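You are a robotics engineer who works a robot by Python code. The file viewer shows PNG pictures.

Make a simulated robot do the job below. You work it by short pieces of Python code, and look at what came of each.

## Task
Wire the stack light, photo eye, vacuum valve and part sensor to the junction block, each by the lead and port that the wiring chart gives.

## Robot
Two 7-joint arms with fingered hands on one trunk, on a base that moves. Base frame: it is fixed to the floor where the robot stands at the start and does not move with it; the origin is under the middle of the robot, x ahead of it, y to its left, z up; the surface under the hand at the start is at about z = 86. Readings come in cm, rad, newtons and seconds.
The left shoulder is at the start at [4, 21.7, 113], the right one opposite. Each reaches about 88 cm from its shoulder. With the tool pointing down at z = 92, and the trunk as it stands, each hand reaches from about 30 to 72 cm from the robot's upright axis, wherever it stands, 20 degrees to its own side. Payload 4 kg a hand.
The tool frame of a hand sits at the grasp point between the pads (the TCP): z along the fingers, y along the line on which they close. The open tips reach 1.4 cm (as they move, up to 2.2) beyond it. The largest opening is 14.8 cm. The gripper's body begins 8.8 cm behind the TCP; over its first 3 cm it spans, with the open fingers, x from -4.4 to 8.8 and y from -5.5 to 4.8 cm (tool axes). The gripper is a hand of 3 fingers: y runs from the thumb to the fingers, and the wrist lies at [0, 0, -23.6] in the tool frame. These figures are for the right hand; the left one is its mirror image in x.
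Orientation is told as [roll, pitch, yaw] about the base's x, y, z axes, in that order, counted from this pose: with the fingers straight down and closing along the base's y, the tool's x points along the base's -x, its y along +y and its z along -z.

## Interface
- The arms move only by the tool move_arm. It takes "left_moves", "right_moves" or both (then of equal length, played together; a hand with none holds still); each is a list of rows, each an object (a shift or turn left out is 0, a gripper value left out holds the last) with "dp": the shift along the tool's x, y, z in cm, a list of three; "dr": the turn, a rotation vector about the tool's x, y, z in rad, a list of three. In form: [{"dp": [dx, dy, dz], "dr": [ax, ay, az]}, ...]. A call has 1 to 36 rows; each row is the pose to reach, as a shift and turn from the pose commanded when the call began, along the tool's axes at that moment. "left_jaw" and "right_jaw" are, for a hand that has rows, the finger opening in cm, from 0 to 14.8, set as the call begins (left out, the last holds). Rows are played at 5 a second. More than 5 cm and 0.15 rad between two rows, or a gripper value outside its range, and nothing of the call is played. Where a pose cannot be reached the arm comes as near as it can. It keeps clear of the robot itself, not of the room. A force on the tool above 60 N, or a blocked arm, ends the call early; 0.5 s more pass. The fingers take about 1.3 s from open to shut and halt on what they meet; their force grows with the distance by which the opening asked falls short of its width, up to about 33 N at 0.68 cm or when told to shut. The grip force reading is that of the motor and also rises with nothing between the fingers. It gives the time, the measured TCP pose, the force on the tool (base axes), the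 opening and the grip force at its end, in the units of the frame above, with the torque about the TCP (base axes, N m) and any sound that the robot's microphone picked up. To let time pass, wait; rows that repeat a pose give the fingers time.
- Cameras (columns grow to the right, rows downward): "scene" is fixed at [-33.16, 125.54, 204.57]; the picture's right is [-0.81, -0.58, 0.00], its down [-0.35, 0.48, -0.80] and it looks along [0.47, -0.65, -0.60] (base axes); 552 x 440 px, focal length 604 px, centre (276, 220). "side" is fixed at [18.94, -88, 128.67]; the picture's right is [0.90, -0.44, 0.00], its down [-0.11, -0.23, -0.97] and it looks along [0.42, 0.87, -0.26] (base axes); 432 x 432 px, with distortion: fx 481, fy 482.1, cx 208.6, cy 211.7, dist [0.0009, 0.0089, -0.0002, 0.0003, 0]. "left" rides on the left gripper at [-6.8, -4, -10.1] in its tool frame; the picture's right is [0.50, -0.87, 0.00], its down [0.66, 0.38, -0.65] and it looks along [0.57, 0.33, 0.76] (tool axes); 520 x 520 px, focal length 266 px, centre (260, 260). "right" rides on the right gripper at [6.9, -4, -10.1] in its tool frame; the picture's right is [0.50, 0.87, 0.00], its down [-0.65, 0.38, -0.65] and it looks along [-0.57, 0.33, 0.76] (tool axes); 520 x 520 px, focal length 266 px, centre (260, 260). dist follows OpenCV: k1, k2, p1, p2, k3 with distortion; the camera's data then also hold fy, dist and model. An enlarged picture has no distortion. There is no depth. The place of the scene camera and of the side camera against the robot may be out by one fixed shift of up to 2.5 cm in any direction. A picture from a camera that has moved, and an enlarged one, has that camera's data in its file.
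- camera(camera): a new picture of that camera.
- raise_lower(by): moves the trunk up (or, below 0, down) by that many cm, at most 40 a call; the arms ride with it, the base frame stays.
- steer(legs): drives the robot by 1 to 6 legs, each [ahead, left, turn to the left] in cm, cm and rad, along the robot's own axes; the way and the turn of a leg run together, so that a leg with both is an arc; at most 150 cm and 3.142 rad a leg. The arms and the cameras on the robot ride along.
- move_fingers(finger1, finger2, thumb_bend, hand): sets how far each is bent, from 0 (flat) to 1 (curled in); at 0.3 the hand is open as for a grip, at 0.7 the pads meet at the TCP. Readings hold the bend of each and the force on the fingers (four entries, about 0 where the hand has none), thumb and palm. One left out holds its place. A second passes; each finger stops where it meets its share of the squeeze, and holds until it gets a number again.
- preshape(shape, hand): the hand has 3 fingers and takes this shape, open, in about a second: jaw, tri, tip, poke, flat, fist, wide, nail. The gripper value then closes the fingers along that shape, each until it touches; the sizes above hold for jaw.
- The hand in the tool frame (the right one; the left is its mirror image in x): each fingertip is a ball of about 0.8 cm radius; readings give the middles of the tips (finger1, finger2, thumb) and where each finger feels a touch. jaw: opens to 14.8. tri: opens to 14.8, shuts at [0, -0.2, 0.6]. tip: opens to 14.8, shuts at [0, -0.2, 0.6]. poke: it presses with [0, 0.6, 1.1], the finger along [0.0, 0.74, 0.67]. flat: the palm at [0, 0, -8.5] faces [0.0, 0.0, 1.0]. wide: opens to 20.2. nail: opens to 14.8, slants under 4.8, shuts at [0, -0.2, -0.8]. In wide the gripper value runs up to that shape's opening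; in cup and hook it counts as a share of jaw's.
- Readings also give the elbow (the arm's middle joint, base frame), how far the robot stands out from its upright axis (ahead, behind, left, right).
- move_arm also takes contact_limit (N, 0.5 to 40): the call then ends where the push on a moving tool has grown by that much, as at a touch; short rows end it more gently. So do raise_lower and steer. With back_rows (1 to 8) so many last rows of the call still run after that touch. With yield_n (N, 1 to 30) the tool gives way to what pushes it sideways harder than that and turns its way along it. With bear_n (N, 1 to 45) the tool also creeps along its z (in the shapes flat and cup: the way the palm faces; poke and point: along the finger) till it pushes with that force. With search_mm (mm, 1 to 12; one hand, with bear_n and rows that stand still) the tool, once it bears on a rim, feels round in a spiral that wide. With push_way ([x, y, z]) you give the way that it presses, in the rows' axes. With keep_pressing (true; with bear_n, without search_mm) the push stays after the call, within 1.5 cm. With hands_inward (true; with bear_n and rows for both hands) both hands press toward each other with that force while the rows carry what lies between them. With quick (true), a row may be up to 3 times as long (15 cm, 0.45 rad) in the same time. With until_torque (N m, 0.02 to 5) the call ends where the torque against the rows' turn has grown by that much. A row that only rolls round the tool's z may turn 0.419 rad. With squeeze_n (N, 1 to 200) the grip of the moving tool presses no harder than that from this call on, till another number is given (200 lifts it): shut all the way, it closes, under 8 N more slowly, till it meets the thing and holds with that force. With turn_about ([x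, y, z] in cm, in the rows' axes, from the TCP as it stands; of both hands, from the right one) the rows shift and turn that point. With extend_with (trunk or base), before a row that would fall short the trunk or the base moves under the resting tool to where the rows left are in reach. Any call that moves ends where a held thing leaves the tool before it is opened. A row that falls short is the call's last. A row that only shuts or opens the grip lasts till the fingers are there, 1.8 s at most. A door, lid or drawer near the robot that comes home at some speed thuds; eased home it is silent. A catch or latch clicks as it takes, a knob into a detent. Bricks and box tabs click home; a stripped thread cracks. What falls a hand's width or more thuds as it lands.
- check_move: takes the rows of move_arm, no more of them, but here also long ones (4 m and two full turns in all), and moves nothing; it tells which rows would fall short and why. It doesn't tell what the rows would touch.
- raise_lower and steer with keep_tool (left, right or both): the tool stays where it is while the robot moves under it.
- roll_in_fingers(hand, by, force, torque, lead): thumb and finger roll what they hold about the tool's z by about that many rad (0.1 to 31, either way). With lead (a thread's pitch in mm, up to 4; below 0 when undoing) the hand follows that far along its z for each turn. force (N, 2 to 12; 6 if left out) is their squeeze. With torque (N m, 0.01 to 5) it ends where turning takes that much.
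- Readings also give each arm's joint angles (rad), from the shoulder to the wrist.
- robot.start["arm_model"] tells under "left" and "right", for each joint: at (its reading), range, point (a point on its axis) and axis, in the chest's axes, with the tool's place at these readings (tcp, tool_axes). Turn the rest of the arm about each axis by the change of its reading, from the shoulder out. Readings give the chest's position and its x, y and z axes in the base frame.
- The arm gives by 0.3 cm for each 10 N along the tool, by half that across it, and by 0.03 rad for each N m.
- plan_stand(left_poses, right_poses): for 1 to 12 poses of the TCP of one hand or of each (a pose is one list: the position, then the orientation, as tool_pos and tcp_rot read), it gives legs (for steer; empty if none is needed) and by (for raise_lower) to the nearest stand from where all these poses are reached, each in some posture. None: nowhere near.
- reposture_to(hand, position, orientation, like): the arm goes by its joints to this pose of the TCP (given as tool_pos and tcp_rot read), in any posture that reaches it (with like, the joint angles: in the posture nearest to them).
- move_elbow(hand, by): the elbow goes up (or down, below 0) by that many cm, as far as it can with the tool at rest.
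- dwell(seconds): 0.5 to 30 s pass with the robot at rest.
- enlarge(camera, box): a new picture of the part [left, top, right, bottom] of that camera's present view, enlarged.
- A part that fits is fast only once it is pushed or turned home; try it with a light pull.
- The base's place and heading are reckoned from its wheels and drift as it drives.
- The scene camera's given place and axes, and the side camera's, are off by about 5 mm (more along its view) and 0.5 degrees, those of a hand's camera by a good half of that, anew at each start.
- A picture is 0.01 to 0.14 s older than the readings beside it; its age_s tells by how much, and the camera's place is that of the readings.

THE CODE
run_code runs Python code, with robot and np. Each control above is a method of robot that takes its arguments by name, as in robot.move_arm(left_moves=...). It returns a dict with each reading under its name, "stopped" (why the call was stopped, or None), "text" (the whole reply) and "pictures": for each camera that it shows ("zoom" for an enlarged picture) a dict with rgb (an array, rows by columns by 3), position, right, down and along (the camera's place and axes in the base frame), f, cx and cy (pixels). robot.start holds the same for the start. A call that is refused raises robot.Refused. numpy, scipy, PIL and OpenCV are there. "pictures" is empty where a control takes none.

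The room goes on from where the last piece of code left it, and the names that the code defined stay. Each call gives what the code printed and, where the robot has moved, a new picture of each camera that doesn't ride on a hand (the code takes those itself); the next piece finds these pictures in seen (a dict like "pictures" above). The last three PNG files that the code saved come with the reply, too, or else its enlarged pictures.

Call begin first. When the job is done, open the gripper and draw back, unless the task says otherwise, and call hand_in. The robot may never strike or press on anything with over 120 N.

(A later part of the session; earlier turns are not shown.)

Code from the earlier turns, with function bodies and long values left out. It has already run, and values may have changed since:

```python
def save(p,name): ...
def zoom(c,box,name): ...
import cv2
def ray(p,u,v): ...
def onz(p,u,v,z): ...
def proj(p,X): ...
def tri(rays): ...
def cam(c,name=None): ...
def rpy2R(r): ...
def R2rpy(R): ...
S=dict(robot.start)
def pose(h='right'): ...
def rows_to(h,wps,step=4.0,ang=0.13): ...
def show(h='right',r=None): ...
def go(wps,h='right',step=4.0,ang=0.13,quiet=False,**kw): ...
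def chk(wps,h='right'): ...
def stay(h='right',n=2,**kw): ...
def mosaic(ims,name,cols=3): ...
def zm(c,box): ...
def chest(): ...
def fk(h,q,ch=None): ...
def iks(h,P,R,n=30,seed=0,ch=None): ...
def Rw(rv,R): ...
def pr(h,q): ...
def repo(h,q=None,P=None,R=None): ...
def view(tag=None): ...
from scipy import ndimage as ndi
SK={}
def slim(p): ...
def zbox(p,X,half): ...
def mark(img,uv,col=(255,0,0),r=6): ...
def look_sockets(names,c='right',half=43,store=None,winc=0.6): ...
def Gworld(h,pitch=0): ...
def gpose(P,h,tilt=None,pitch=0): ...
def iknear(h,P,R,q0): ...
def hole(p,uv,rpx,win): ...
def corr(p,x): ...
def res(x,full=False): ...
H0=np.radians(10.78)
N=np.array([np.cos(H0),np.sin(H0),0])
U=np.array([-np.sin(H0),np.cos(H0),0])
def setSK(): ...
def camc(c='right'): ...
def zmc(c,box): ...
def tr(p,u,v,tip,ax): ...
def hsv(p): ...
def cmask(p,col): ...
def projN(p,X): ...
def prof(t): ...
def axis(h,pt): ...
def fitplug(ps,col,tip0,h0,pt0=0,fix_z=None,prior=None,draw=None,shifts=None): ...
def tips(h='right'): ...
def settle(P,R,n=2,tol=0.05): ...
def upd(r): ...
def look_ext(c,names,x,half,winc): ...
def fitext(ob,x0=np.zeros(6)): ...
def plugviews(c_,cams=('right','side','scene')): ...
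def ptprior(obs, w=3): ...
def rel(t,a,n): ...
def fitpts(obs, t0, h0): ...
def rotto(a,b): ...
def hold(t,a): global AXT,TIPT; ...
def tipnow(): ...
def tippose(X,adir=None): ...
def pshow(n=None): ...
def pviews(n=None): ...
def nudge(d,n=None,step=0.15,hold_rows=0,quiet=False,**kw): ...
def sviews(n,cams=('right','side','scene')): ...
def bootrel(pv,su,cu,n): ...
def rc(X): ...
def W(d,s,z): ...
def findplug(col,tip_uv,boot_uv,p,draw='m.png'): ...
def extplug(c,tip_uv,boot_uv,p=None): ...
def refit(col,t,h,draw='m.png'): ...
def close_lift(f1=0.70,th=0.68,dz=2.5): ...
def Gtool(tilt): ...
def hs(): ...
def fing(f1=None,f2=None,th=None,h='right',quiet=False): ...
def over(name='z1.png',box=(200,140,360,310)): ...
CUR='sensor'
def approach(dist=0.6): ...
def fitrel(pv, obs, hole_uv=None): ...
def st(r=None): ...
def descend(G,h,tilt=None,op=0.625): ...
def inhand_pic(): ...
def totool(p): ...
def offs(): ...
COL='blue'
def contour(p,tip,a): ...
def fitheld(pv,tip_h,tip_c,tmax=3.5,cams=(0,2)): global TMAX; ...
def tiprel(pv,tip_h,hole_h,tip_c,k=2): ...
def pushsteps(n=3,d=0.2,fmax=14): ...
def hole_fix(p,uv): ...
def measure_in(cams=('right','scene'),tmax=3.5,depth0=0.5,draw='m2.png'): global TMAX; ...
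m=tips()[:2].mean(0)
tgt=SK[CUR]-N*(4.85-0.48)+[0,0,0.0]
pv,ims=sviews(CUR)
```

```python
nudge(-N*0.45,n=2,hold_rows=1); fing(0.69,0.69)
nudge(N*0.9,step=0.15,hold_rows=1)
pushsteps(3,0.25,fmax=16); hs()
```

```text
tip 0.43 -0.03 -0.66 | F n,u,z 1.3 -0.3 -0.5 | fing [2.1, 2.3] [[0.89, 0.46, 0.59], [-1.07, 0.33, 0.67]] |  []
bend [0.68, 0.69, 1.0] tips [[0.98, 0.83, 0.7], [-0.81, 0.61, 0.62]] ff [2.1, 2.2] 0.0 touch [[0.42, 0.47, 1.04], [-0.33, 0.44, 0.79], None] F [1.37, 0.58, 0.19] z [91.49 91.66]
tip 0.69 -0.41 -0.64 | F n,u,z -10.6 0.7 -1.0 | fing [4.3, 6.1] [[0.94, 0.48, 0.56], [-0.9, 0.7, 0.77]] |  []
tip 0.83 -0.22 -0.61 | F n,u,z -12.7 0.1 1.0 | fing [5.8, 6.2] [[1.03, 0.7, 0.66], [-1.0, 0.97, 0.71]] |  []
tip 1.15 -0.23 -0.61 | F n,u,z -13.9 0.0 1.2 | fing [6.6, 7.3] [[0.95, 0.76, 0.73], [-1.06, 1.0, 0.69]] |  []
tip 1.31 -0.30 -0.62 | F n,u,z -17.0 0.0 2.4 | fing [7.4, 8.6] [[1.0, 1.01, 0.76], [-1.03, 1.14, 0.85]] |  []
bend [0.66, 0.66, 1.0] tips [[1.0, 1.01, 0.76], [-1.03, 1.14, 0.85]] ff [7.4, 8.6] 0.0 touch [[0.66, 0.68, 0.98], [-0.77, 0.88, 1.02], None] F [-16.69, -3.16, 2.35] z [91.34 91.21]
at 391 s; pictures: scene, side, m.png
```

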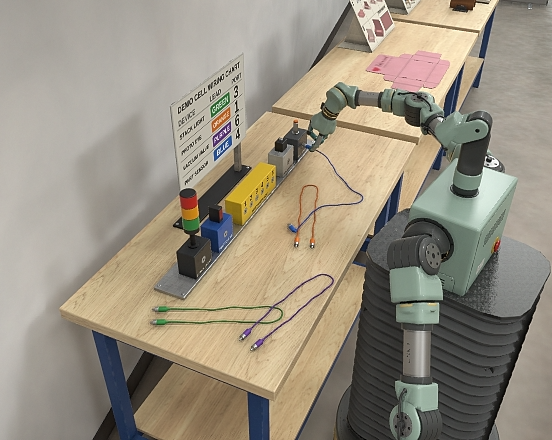

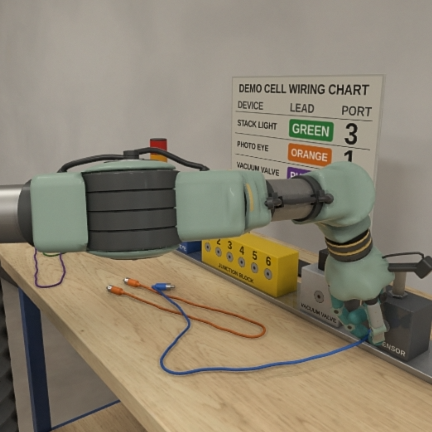

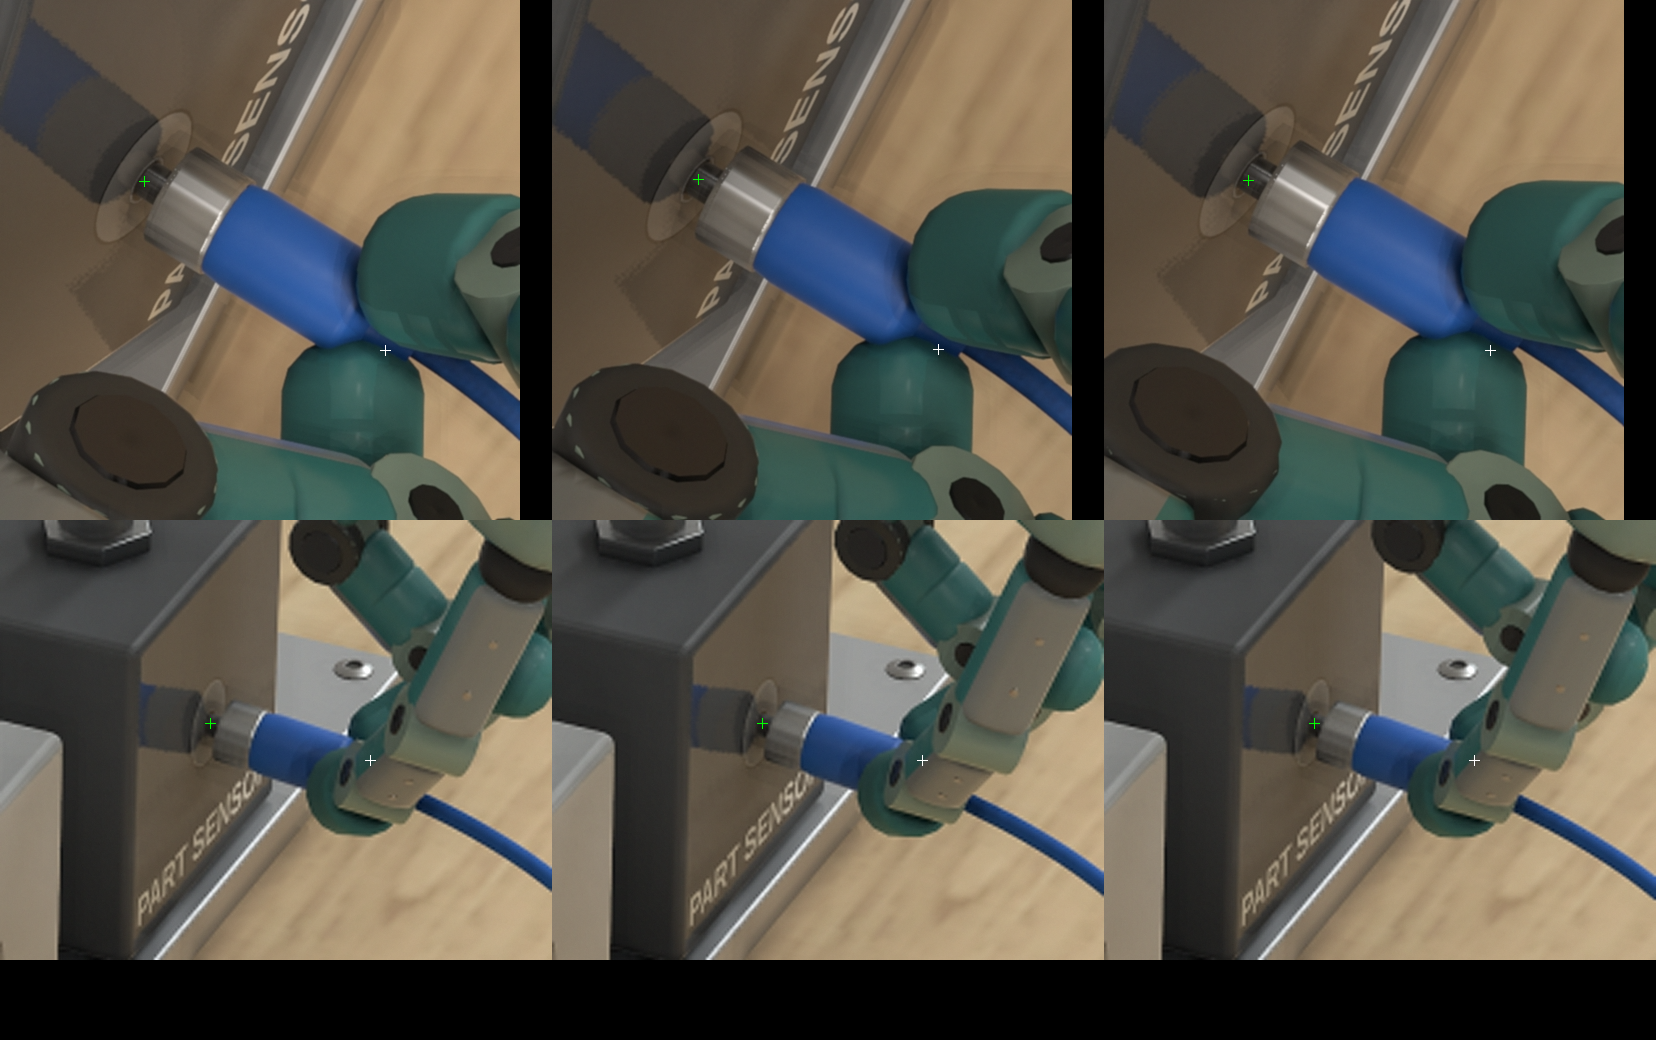

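```python
t,a=measure_in()
ims=[]
for i in range(2):
    r=nudge(np.array([0,0,0.22])+U*0.03,n=2,hold_rows=2); ims+=sviews(CUR,('right','scene'))[1]
    t,a=measure_in(draw=None)
mosaic(ims[0::2]+ims[1::2],'m.png',2)
```

```text
fit tip [ 74.72 -38.08  91.55] head 13.0 pitch 10.2 med res 0.013 n [29, 26]
tip rel sensor: ahead 0.51 left 0.02 up 0.09 | yaw err 2.2 pitch 10.2
tip 1.40 0.00 -0.37 | F n,u,z -14.3 -0.1 1.3 | fing [2.2, 9.2] [[1.07, 0.49, 0.7], [-1.04, 1.35, 0.8]] |  []
fit tip [ 74.61 -38.13  91.52] head 9.1 pitch 8.2 med res 0.019 n [23, 25]
tip rel sensor: ahead 0.40 left -0.01 up 0.06 | yaw err -1.7 pitch 8.2
tip 1.99 0.01 -0.20 | F n,u,z -1.5 -0.4 0.8 | fing [0.4, 0.4] [[1.11, -0.08, 0.56], [-1.27, 0.97, 0.88]] |  []
fit tip [ 74.69 -38.11  91.53] head 10.4 pitch 7.7 med res 0.021 n [16, 17]
tip rel sensor: ahead 0.49 left -0.01 up 0.06 | yaw err -0.4 pitch 7.7
at 394 s; pictures: scene, side, m2.png, m.png
```

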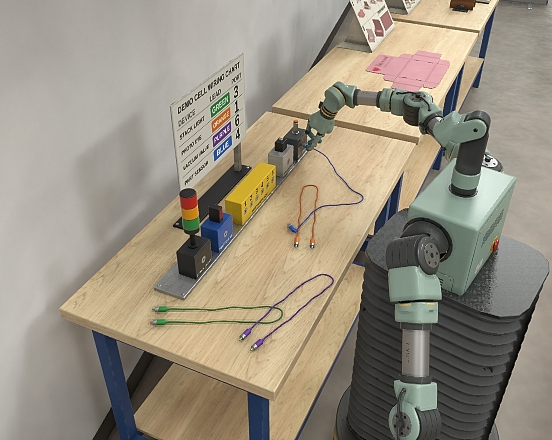

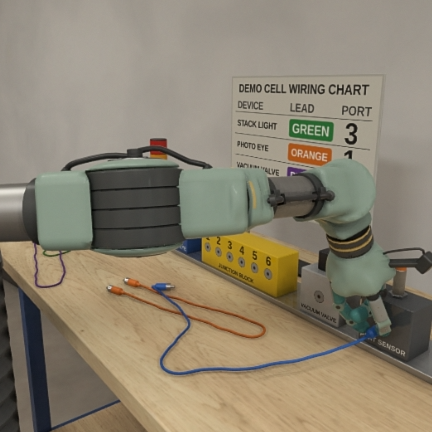

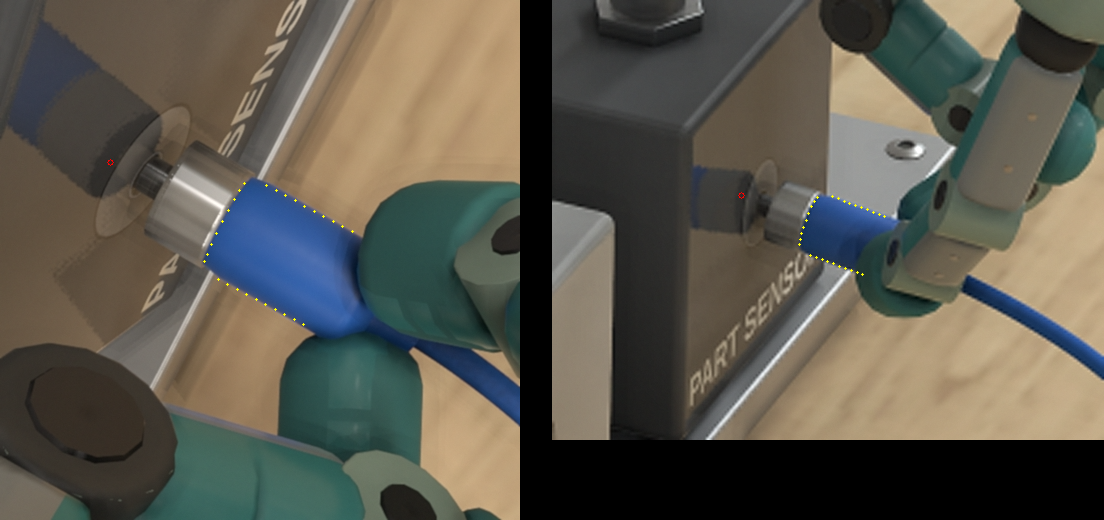

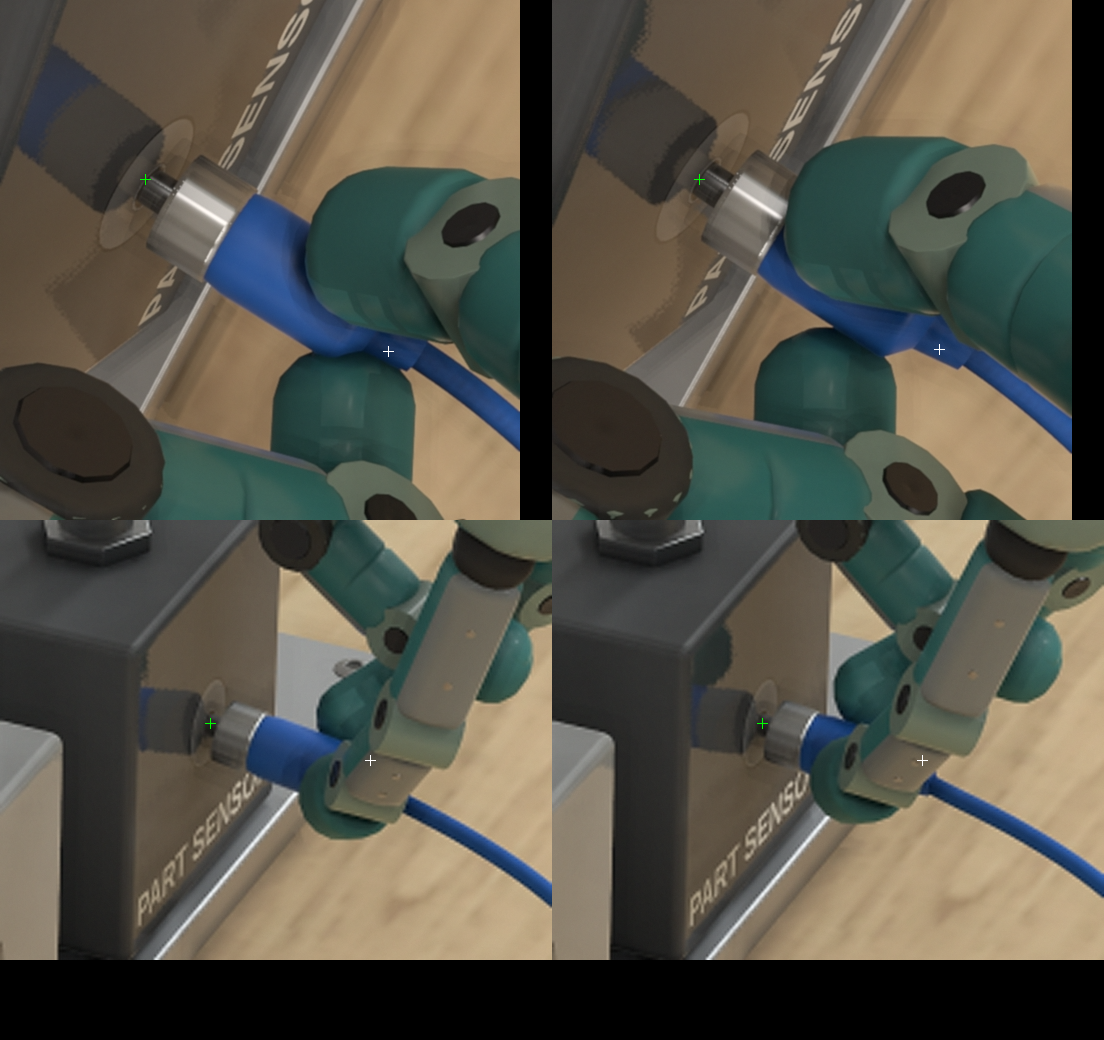

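```python
fing(0.615,0.615,quiet=True); nudge(-N*0.6,n=2,hold_rows=2,quiet=True)
t,a=measure_in(tmax=4.3)
def mid_closed():
    P,R=pose(); return P+R@np.array([0,0.72,0.68])
G=t-a*3.2; d=G-mid_closed(); print(d@N,d@U,d[2])
nudge(d,step=0.3,hold_rows=2,squeeze_n=24,quiet=True); hs(); d=G-mid_closed(); print(d@N,d@U,d[2])
pv,ims=sviews(CUR); mosaic(ims,'m.png',3)
```

```text
fit tip [ 74.69 -38.12  91.51] head 9.1 pitch 5.5 med res 0.014 n [39, 30]
tip rel sensor: ahead 0.48 left -0.01 up 0.05 | yaw err -1.7 pitch 5.5
0.7501605734151173 -0.2297470857646836 -0.7426269572438429
bend [0.61, 0.61, 1.0] tips [[2.09, 1.24, 0.58], [-2.18, 1.19, 0.58]] ff [0.0, 0.0] 0.1 touch None F [-0.12, 0.03, 0.1] z [90.96 91.  ]
0.0884096866938196 0.13623145624594782 0.09700801253245572
at 399 s; pictures: scene, side, m2.png, m.png
```

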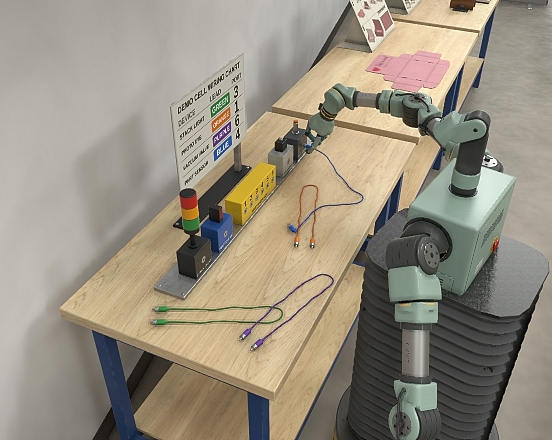

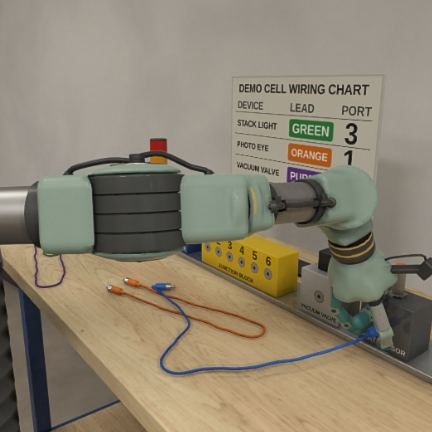

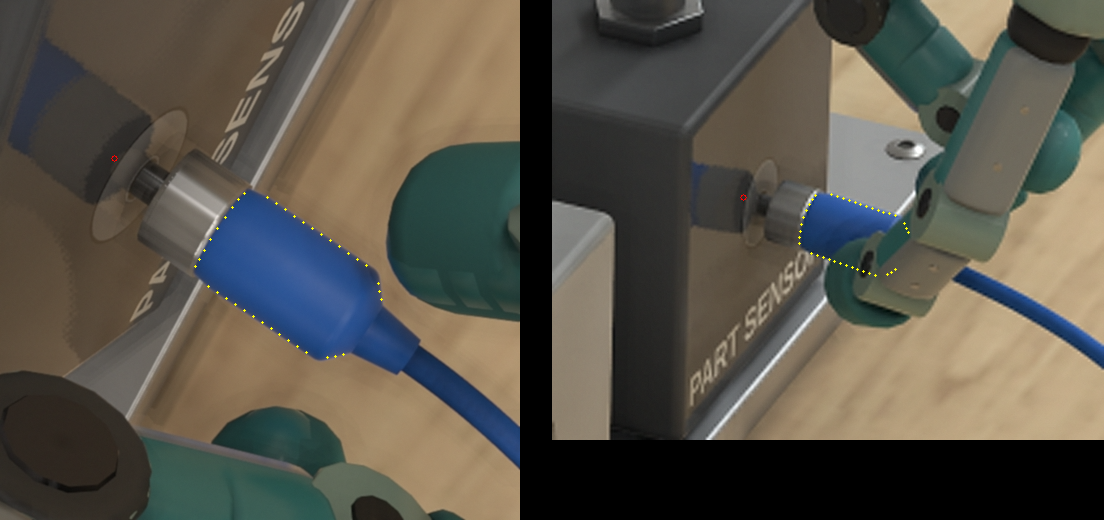

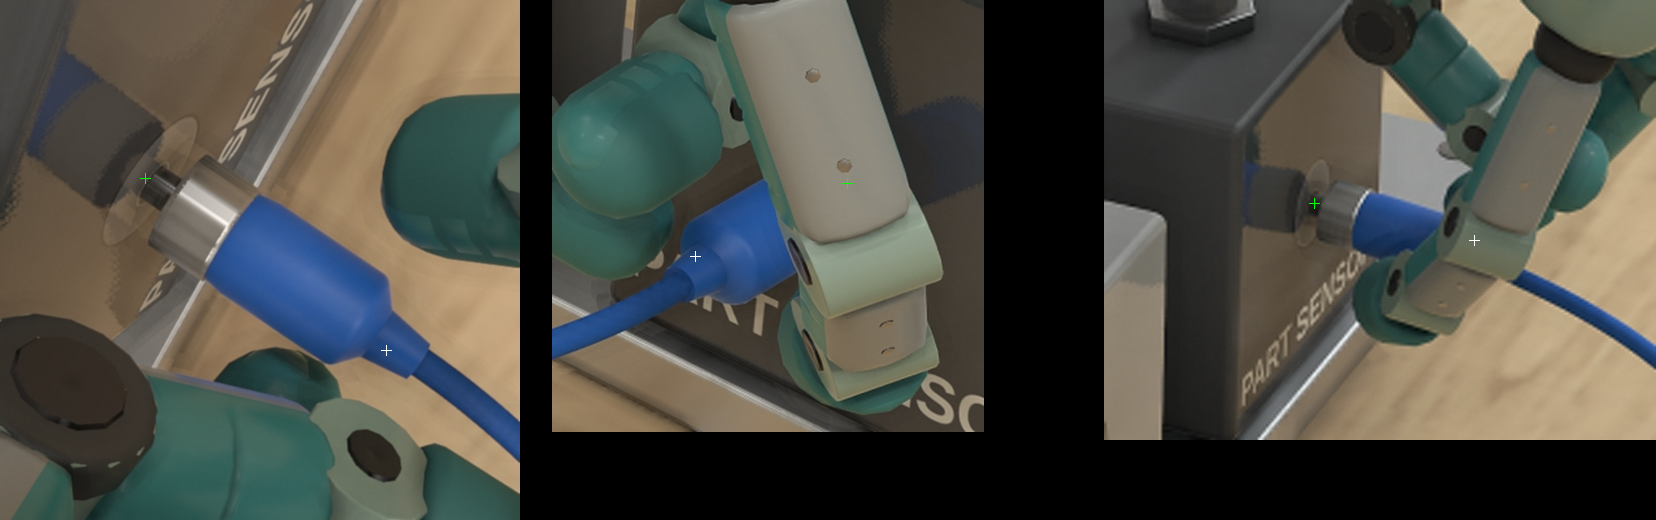

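```python
nudge(U*0.08,n=1,hold_rows=1,quiet=True)
fing(0.69,0.69); upd(robot.dwell(seconds=0.5)); hs(); st()
t,a=measure_in(cams=('right','side'),tmax=5)
pv,ims=sviews(CUR); mosaic(ims,'m.png',3)
```

```text
bend [0.67, 0.65, 1.0] tips [[1.07, 0.57, 0.73], [-1.46, 0.63, 0.97]] ff [8.6, 8.8] 0.0 touch [[0.63, 0.55, 0.69], [-0.91, 0.57, 0.91], None] F [-2.41, -0.06, 0.07] z [91.28 91.05]
bend [0.68, 0.64, 1.0] tips [[0.99, 0.47, 0.59], [-1.56, 0.56, 0.87]] ff [9.4, 8.8] 0.0 touch [[0.57, 0.58, 0.78], [-1.01, 0.62, 0.88], None] F [-4.67, -1.01, 0.04] z [91.43 91.15]
tip 2.10 -0.36 -0.87 | F n,u,z -4.8 -0.1 0.0 | fing [9.4, 8.8] [[0.99, 0.47, 0.59], [-1.56, 0.56, 0.87]] |  []
fit tip [ 73.79 -38.22  91.4 ] head 3.3 pitch 7.8 med res 0.226 n [27, 26]
tip rel sensor: ahead -0.42 left 0.06 up -0.06 | yaw err -7.5 pitch 7.8
at 401 s; pictures: scene, side, m2.png, m.png
```

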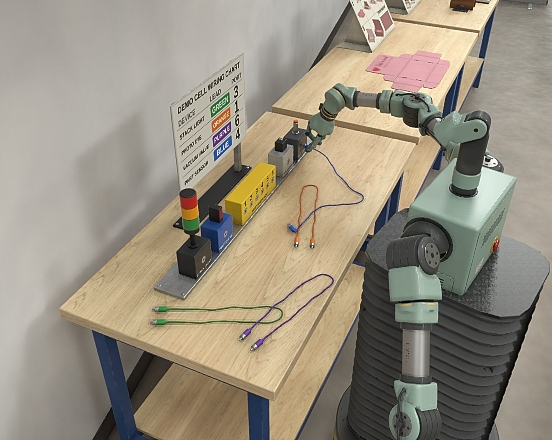

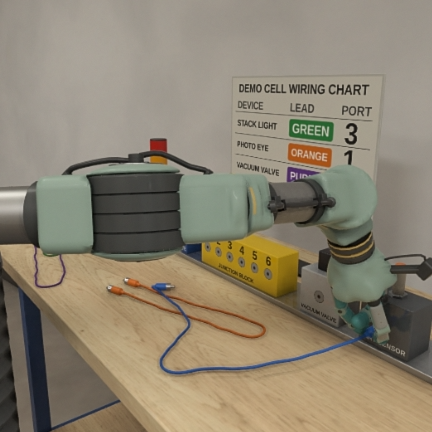

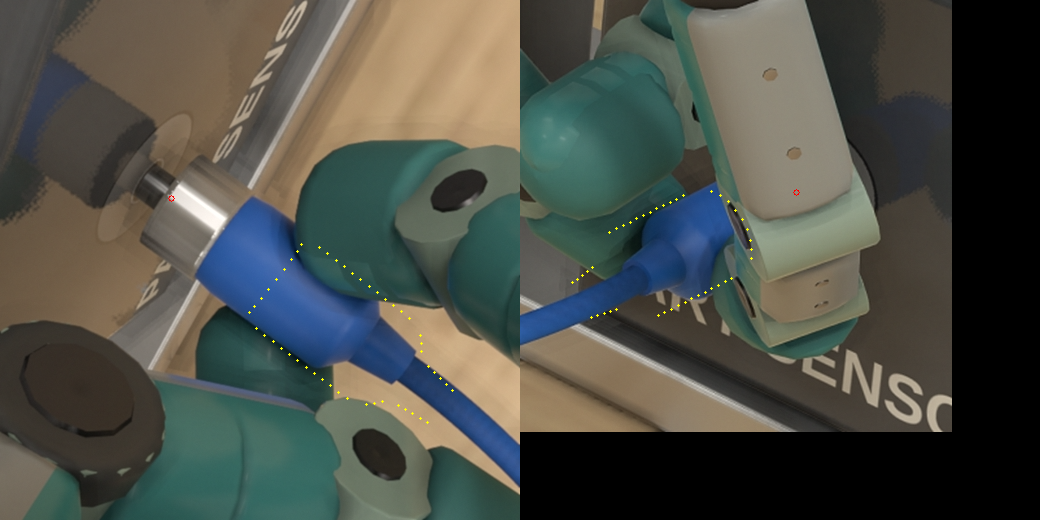

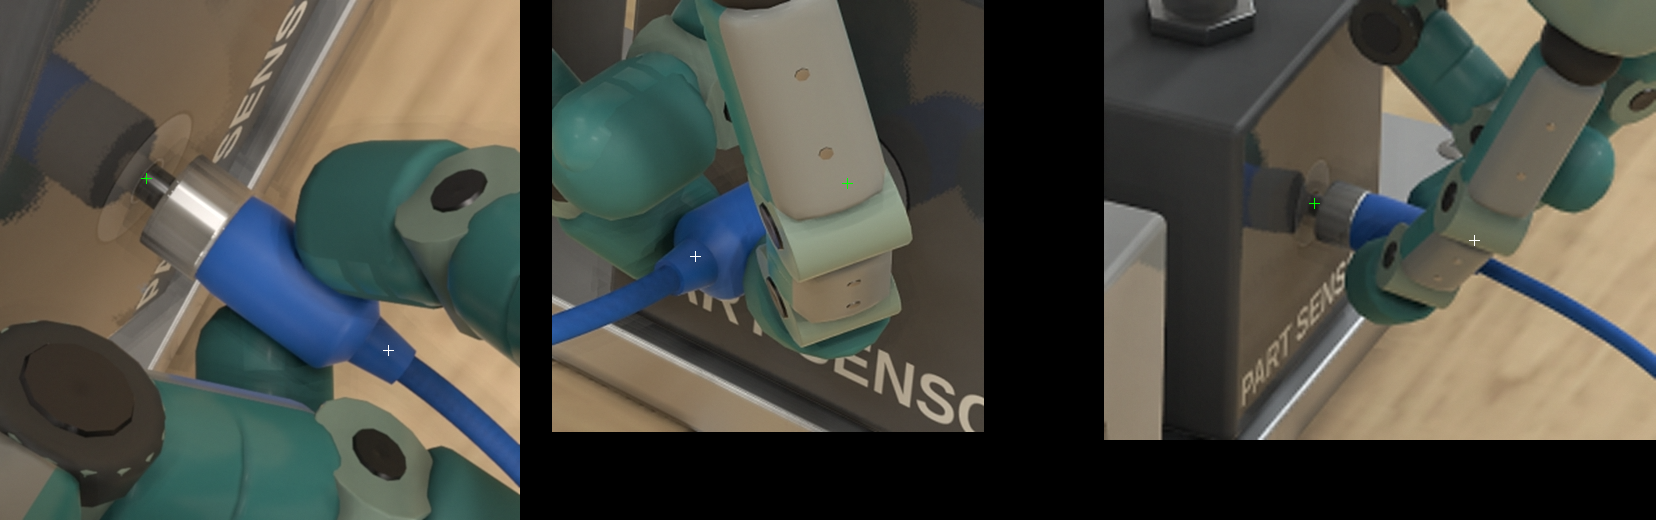

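```python
def boot2(pv,uh,us,hole_h=None,k=1):
    ph=hole_fix(pv[0],hole_h) if hole_h else pv[0]
    b,e=tri([ray(ph,*uh),ray(pv[k],*us)]); d=b-SK[CUR]
    print('boot: ahead %.2f left %.2f up %.2f'%(d@N,d@U,d[2]),'depth %.2f yaw %.1f pitch %.1f'%(4.95-np.linalg.norm(d),np.degrees(np.arctan2(-d@U,-d@N)),np.degrees(np.arctan2(-d[2],-d@N))),np.array(e))
    return d
d=boot2(pv,(405,367),(116,279),(145,178))
c_=-(d-N*(d@N))*0.65
r=nudge(c_,n=2,hold_rows=2); hs()
pv,ims=sviews(CUR); mosaic(ims,'m.png',3)
```

```text
boot: ahead -4.45 left 0.25 up -0.37 depth 0.48 yaw -3.3 pitch 4.8 [0.02 0.02]
tip 1.98 -0.27 -0.84 | F n,u,z -4.5 0.7 -0.5 | fing [8.1, 8.7] [[0.87, 0.56, 0.58], [-1.61, 0.59, 1.0]] |  []
bend [0.68, 0.64, 1.0] tips [[0.87, 0.56, 0.58], [-1.61, 0.59, 1.0]] ff [8.1, 8.7] 0.1 touch [[0.4, 0.58, 0.76], [-1.01, 0.54, 0.89], None] F [-4.5, -0.18, -0.53] z [91.44 91.06]
at 402 s; pictures: scene, side, m.png
```

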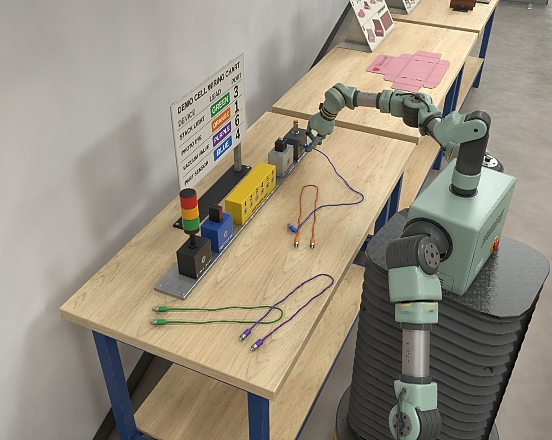

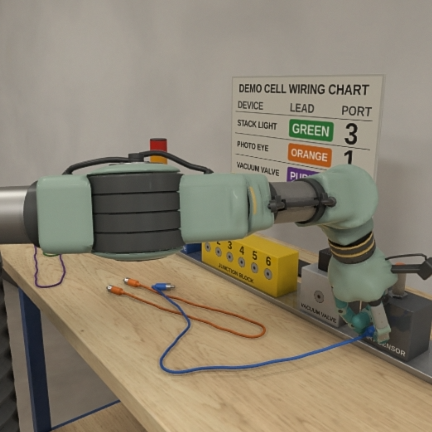

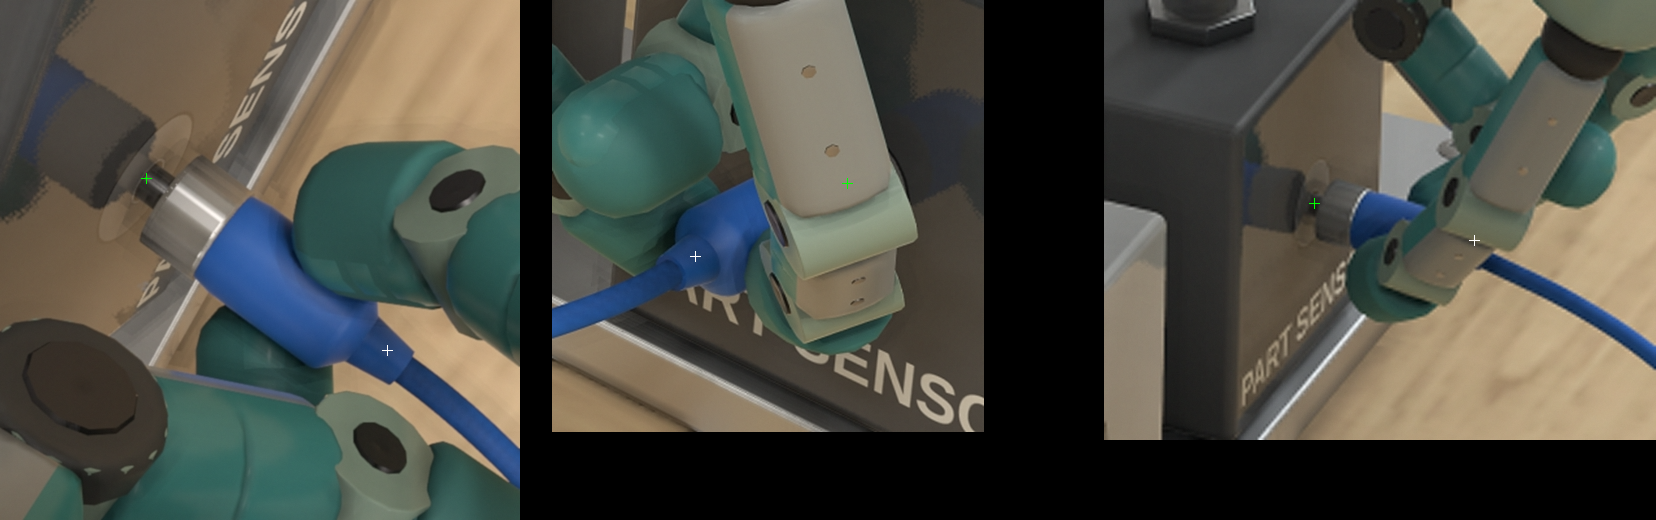

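```python
def sdfield(p,col):
    m,f=cmask(p,col)
    sd=ndi.distance_transform_edt(~m)-ndi.distance_transform_edt(m); return ndi.gaussian_filter(sd-0.5*np.sign(sd),0.8),f
def fit_in(cams=('right','side','scene'),x0=None,draw='m2.png',quiet=False):
    pv=plugviews(SK[CUR]-N*2.0,cams); D=[sdfield(p,COL) for p in pv]
    def plug(x):
        a=axis(H0+x[1],x[2]); return SK[CUR]+a*(x[0]-0.25)+N*0.25,a
    t0,a0=plug([0.5,0,0]); B0=np.column_stack([N,U,[0,0,1]])
    loc=[(contour(p,t0,a0)-t0)@B0 for p in pv]
    def cams_(x):
        out=[]
        for p,c in zip(pv,cams):
            if c=='right': p=dict(p); p['position']=p['position']+x[3]*p['right']+x[4]*p['down']
            out.append(p)
        return out
    def pts(x):
        t,a=plug(x); b=np.cross([0,0,1],a);b/=np.linalg.norm(b);B=np.column_stack([a,b,np.cross(a,b)])
        return [projN(p,t+l@B.T) for p,l in zip(cams_(x),loc)]
    def rs(x):
        r=[]
        for p,(sd,f),uv in zip(pv,D,pts(x)):
            sc=((t0-N*3-p['position'])@p['along'])/p['f']
            r.append(ndi.map_coordinates(sd,[uv[:,1]-.5,uv[:,0]-.5],order=1,mode='nearest')*sc)
        return np.concatenate(r)
    def cost(x): return np.sum(1-np.exp(-(rs(x)/0.04)**2))+((x[3]/0.15)**2+(x[4]/0.15)**2)
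    from scipy.optimize import minimize
    rs_=np.random.RandomState(0); X0=np.c_[rs_.uniform(0,1.0,400),rs_.normal(0,0.05,400),rs_.normal(0.02,0.06,400),rs_.normal(0,0.04,(400,2))]
    cs=np.array([np.sum(1-np.exp(-(rs(x)/0.09)**2)) for x in X0]); best=None
    for x in X0[np.argsort(cs)[:3]]:
        s=minimize(cost,x,method='Nelder-Mead',options=dict(initial_simplex=np.vstack([x,x+np.diag([0.08,0.02,0.02,0.05,0.05])]),xatol=2e-3,fatol=0.02,maxfev=300))
        if best is None or s.fun<best.fun: best=s
    x=best.x; r=rs(x)
    if not quiet: print('IN depth %.2f yaw %.1f pitch %.1f  (cam shift %.2f %.2f, inliers %d/%d)'%(x[0],np.degrees(x[1]),np.degrees(x[2]),x[3],x[4],(abs(r)<0.04).sum(),len(r)))
    ims=[]
    for p,uv in zip(pv,pts(x)):
        im=np.array(p['rgb']).astype(np.uint8).copy()
        for q in uv: cv2.circle(im,(int(q[0]),int(q[1])),1,(255,255,0),-1)
        ims.append(im)
    if draw: mosaic(ims,draw,len(ims))
    return x,plug(x)
import time; t_=time.time(); x,_=fit_in(); print(time.time()-t_)
```

```text
IN depth 0.48 yaw -3.5 pitch 4.0  (cam shift 0.01 -0.04, inliers 67/141)
8.41020154953003
at 402 s; pictures: m2.png
```

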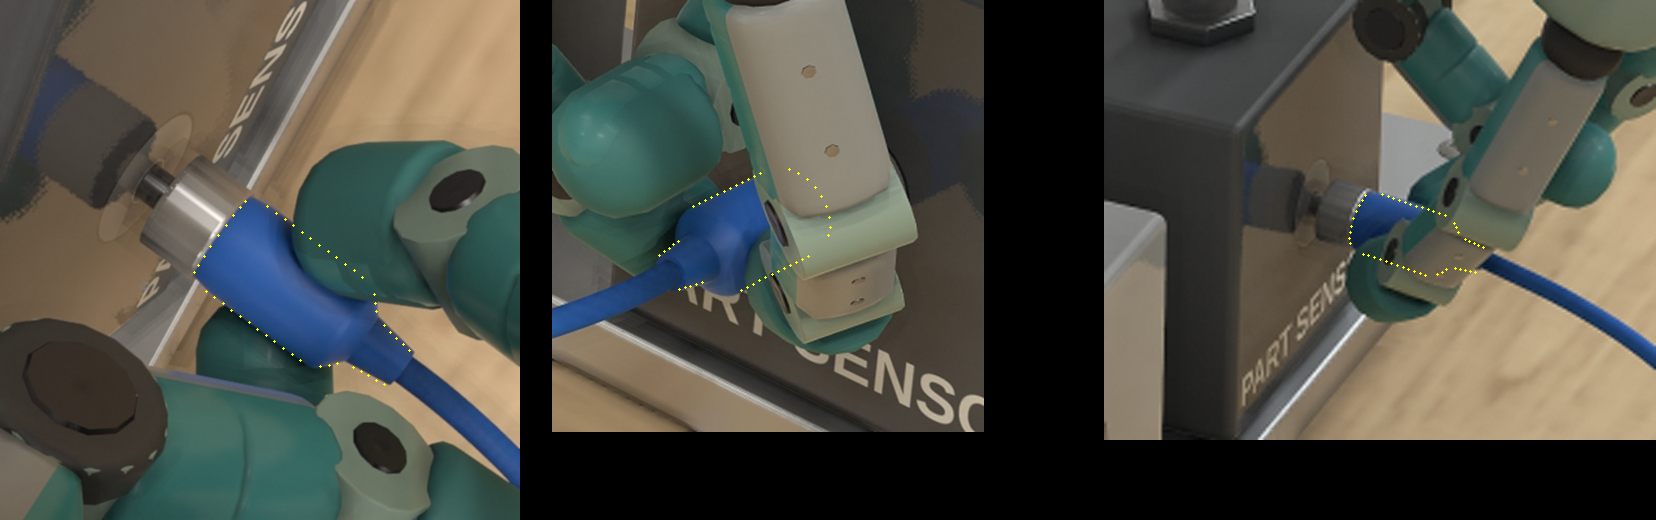

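```python
def corr_vec(x,lever=3.0): return (U*x[1]+np.array([0,0,1])*x[2])*lever
for i in range(3):
    nudge(corr_vec(x,3.5),n=2,hold_rows=2); x,_=fit_in()
    if max(abs(x[1]),abs(x[2]))<0.02: break
```

```text
tip 2.03 -0.61 -0.55 | F n,u,z -4.0 1.6 -1.5 | fing [7.4, 8.8] [[0.96, 0.55, 0.64], [-1.59, 0.71, 0.99]] |  []
IN depth 0.48 yaw -0.5 pitch -0.4  (cam shift 0.12 -0.09, inliers 69/141)
at 403 s; pictures: scene, side, m2.png
```

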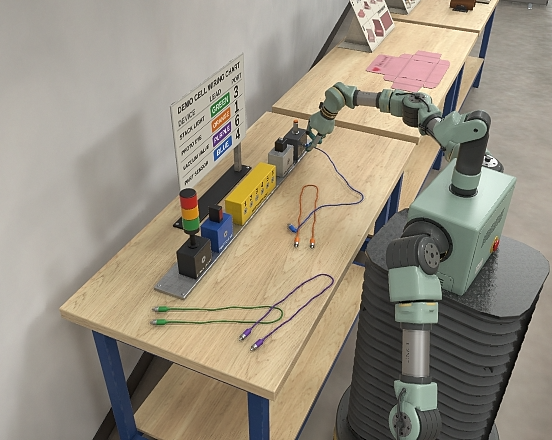

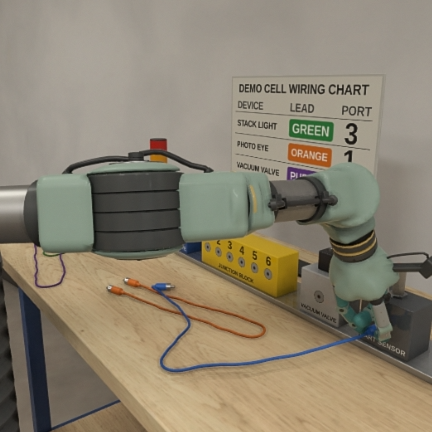

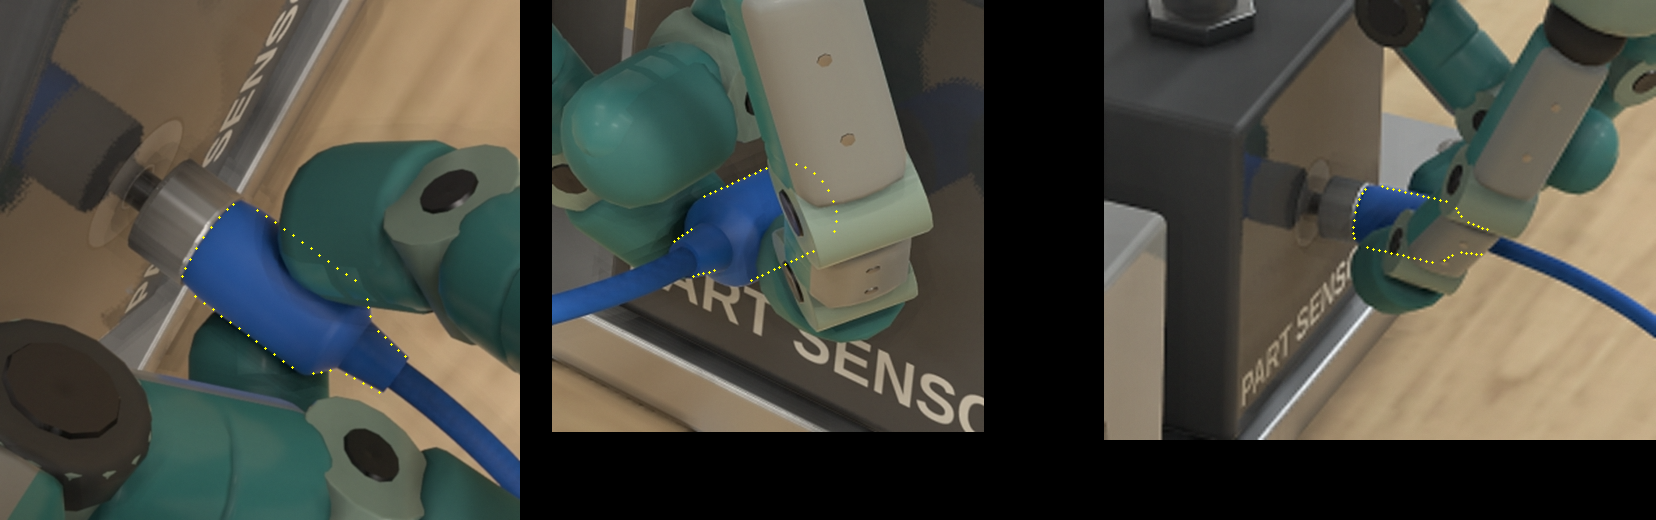

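```python
def push_servo(n=3,d=0.3,fmax=18,x=None,gain=2.5):
    for i in range(n):
        c_=corr_vec(x,gain) if x is not None else 0
        r=nudge(N*d+c_,n=2,hold_rows=2); x,_=fit_in()
        F=np.array(S.get('right_mean force') or S['right_force'])
        if abs(F@N)>fmax or S.get('stopped') or min(S['right_finger forces'][:2])<1 or x[0]>0.8: break
    return x
x=push_servo(3,0.3,x=x); hs()
```

```text
tip 2.14 -0.55 -0.62 | F n,u,z -6.3 0.9 -0.9 | fing [8.2, 9.2] [[0.89, 0.59, 0.68], [-1.62, 0.85, 1.06]] |  []
IN depth 0.48 yaw 0.7 pitch -0.3  (cam shift 0.05 -0.01, inliers 71/141)
tip 2.38 -0.63 -0.63 | F n,u,z -9.5 0.7 -0.3 | fing [8.8, 9.4] [[0.76, 0.68, 0.52], [-1.71, 1.0, 0.95]] |  []
IN depth 0.50 yaw 0.6 pitch 1.6  (cam shift -0.07 -0.02, inliers 71/141)
tip 2.57 -0.66 -0.53 | F n,u,z -11.8 0.3 -1.0 | fing [9.1, 9.1] [[0.83, 0.94, 0.61], [-1.7, 1.16, 1.06]] |  []
IN depth 0.51 yaw -0.0 pitch 3.2  (cam shift 0.07 -0.15, inliers 72/141)
bend [0.68, 0.61, 1.0] tips [[0.83, 0.94, 0.61], [-1.7, 1.16, 1.06]] ff [9.1, 9.1] 0.0 touch [[0.34, 1.02, 0.7], [-1.17, 1.17, 1.04], None] F [-11.61, -1.93, -0.96] z [91.58 91.09]
at 406 s; pictures: scene, side, m2.png
```

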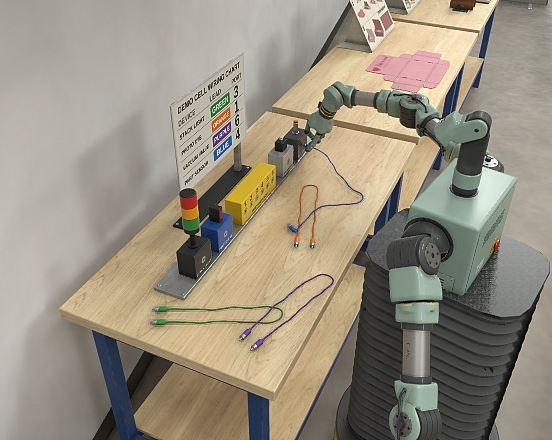

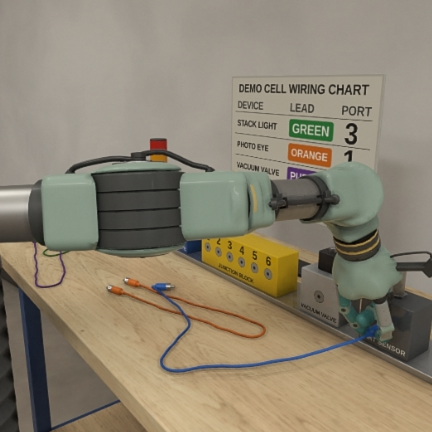

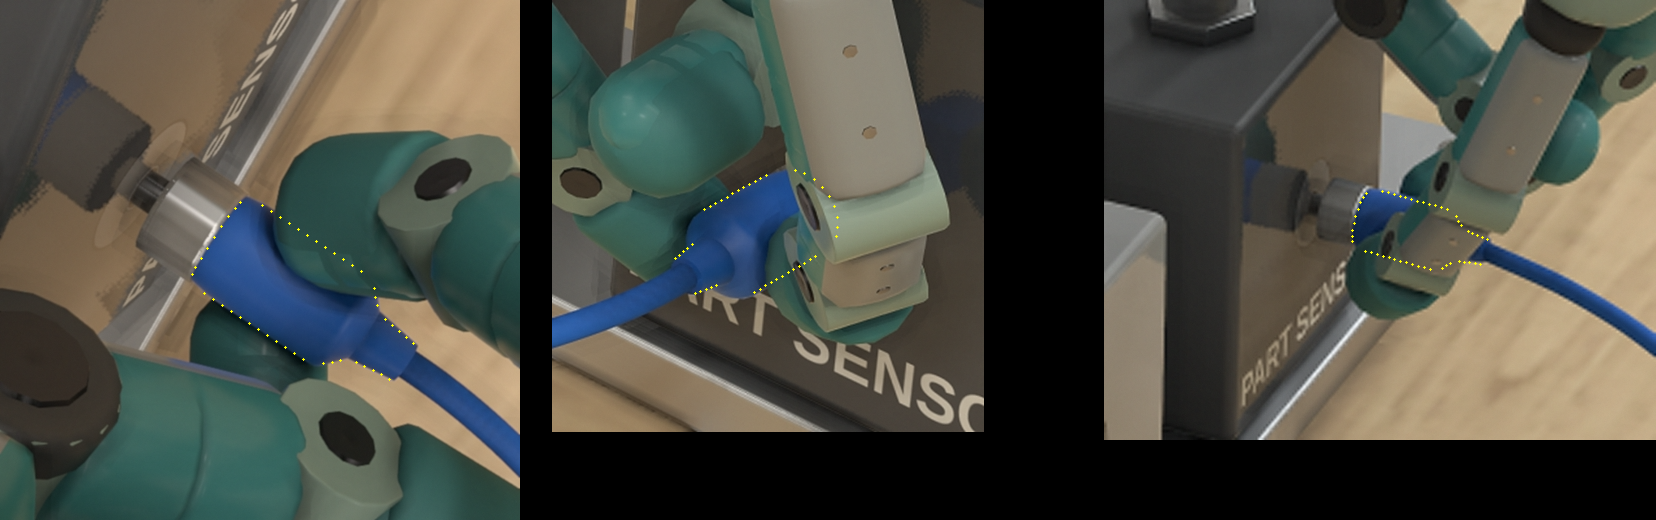

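```python
print([k for k in S if not k.startswith(('left','right'))])
p=camc(); z=zmc('right',zbox(p,SK[CUR]-N*0.3,25)); save(z,'z1.png')
p=camc('scene'); z=zmc('scene',zbox(p,SK[CUR]-N*0.3,7)); save(z,'z2.png')
```

```text
['stopped', 'text', 'clock', 'trunk travel left (down, up)', 'robot x, y, heading', 'stands out', 'chest position', 'chest axes', 'pictures', 'arm_model', 'stopped in row 10 (right hand)', 'stopped in row 14 (right hand)', 'stopped in row 6 (right hand)', 'stopped in row 1 (right hand)', 'stopped in row 11 (right hand)', 'stopped in row 3 (right hand)', 'stopped in row 20 (right hand)', 'stopped in row 12 (right hand)', 'stopped in row 4 (right hand)']
at 406 s; pictures: z1.png, z2.png
```

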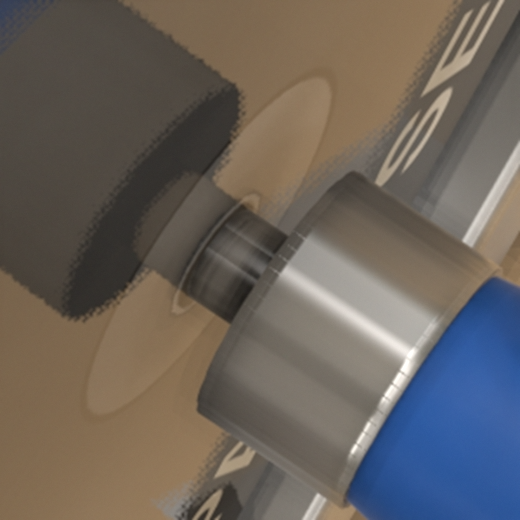

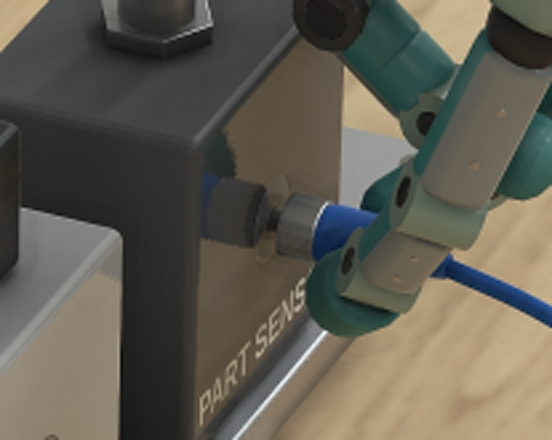

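```python
nudge(-N*0.9+corr_vec(x,1.5),n=3,hold_rows=1)
fing(0.615,0.615,quiet=True); nudge(-N*0.3,n=1,hold_rows=2,quiet=True,squeeze_n=200)
x,(t,a)=fit_in()
G=t-a*3.45; d=G-mid_closed(); print(d@N,d@U,d[2]); nudge(d,step=0.3,hold_rows=2,quiet=True); d=G-mid_closed(); print(d@N,d@U,d[2]); hs()
pv,ims=sviews(CUR); mosaic(ims,'m.png',3)
```

```text
tip 2.09 -0.50 -0.46 | F n,u,z 0.6 -0.9 -1.4 | fing [7.5, 7.6] [[0.77, 0.48, 0.4], [-1.68, 0.8, 0.96]] |  []
IN depth 0.51 yaw -2.8 pitch -2.3  (cam shift -0.05 0.03, inliers 102/141)
-0.04150319915661076 0.5015379599983657 -0.14373274911380918
0.2917069234223083 -0.0995578681547966 0.006270952799965812
bend [0.61, 0.61, 1.0] tips [[2.01, 1.26, 0.68], [-2.06, 1.28, 0.55]] ff [0.1, 0.0] 0.0 touch None F [-0.09, -0.19, -0.12] z [91.35 91.46]
at 410 s; pictures: scene, side, m2.png, m.png
```

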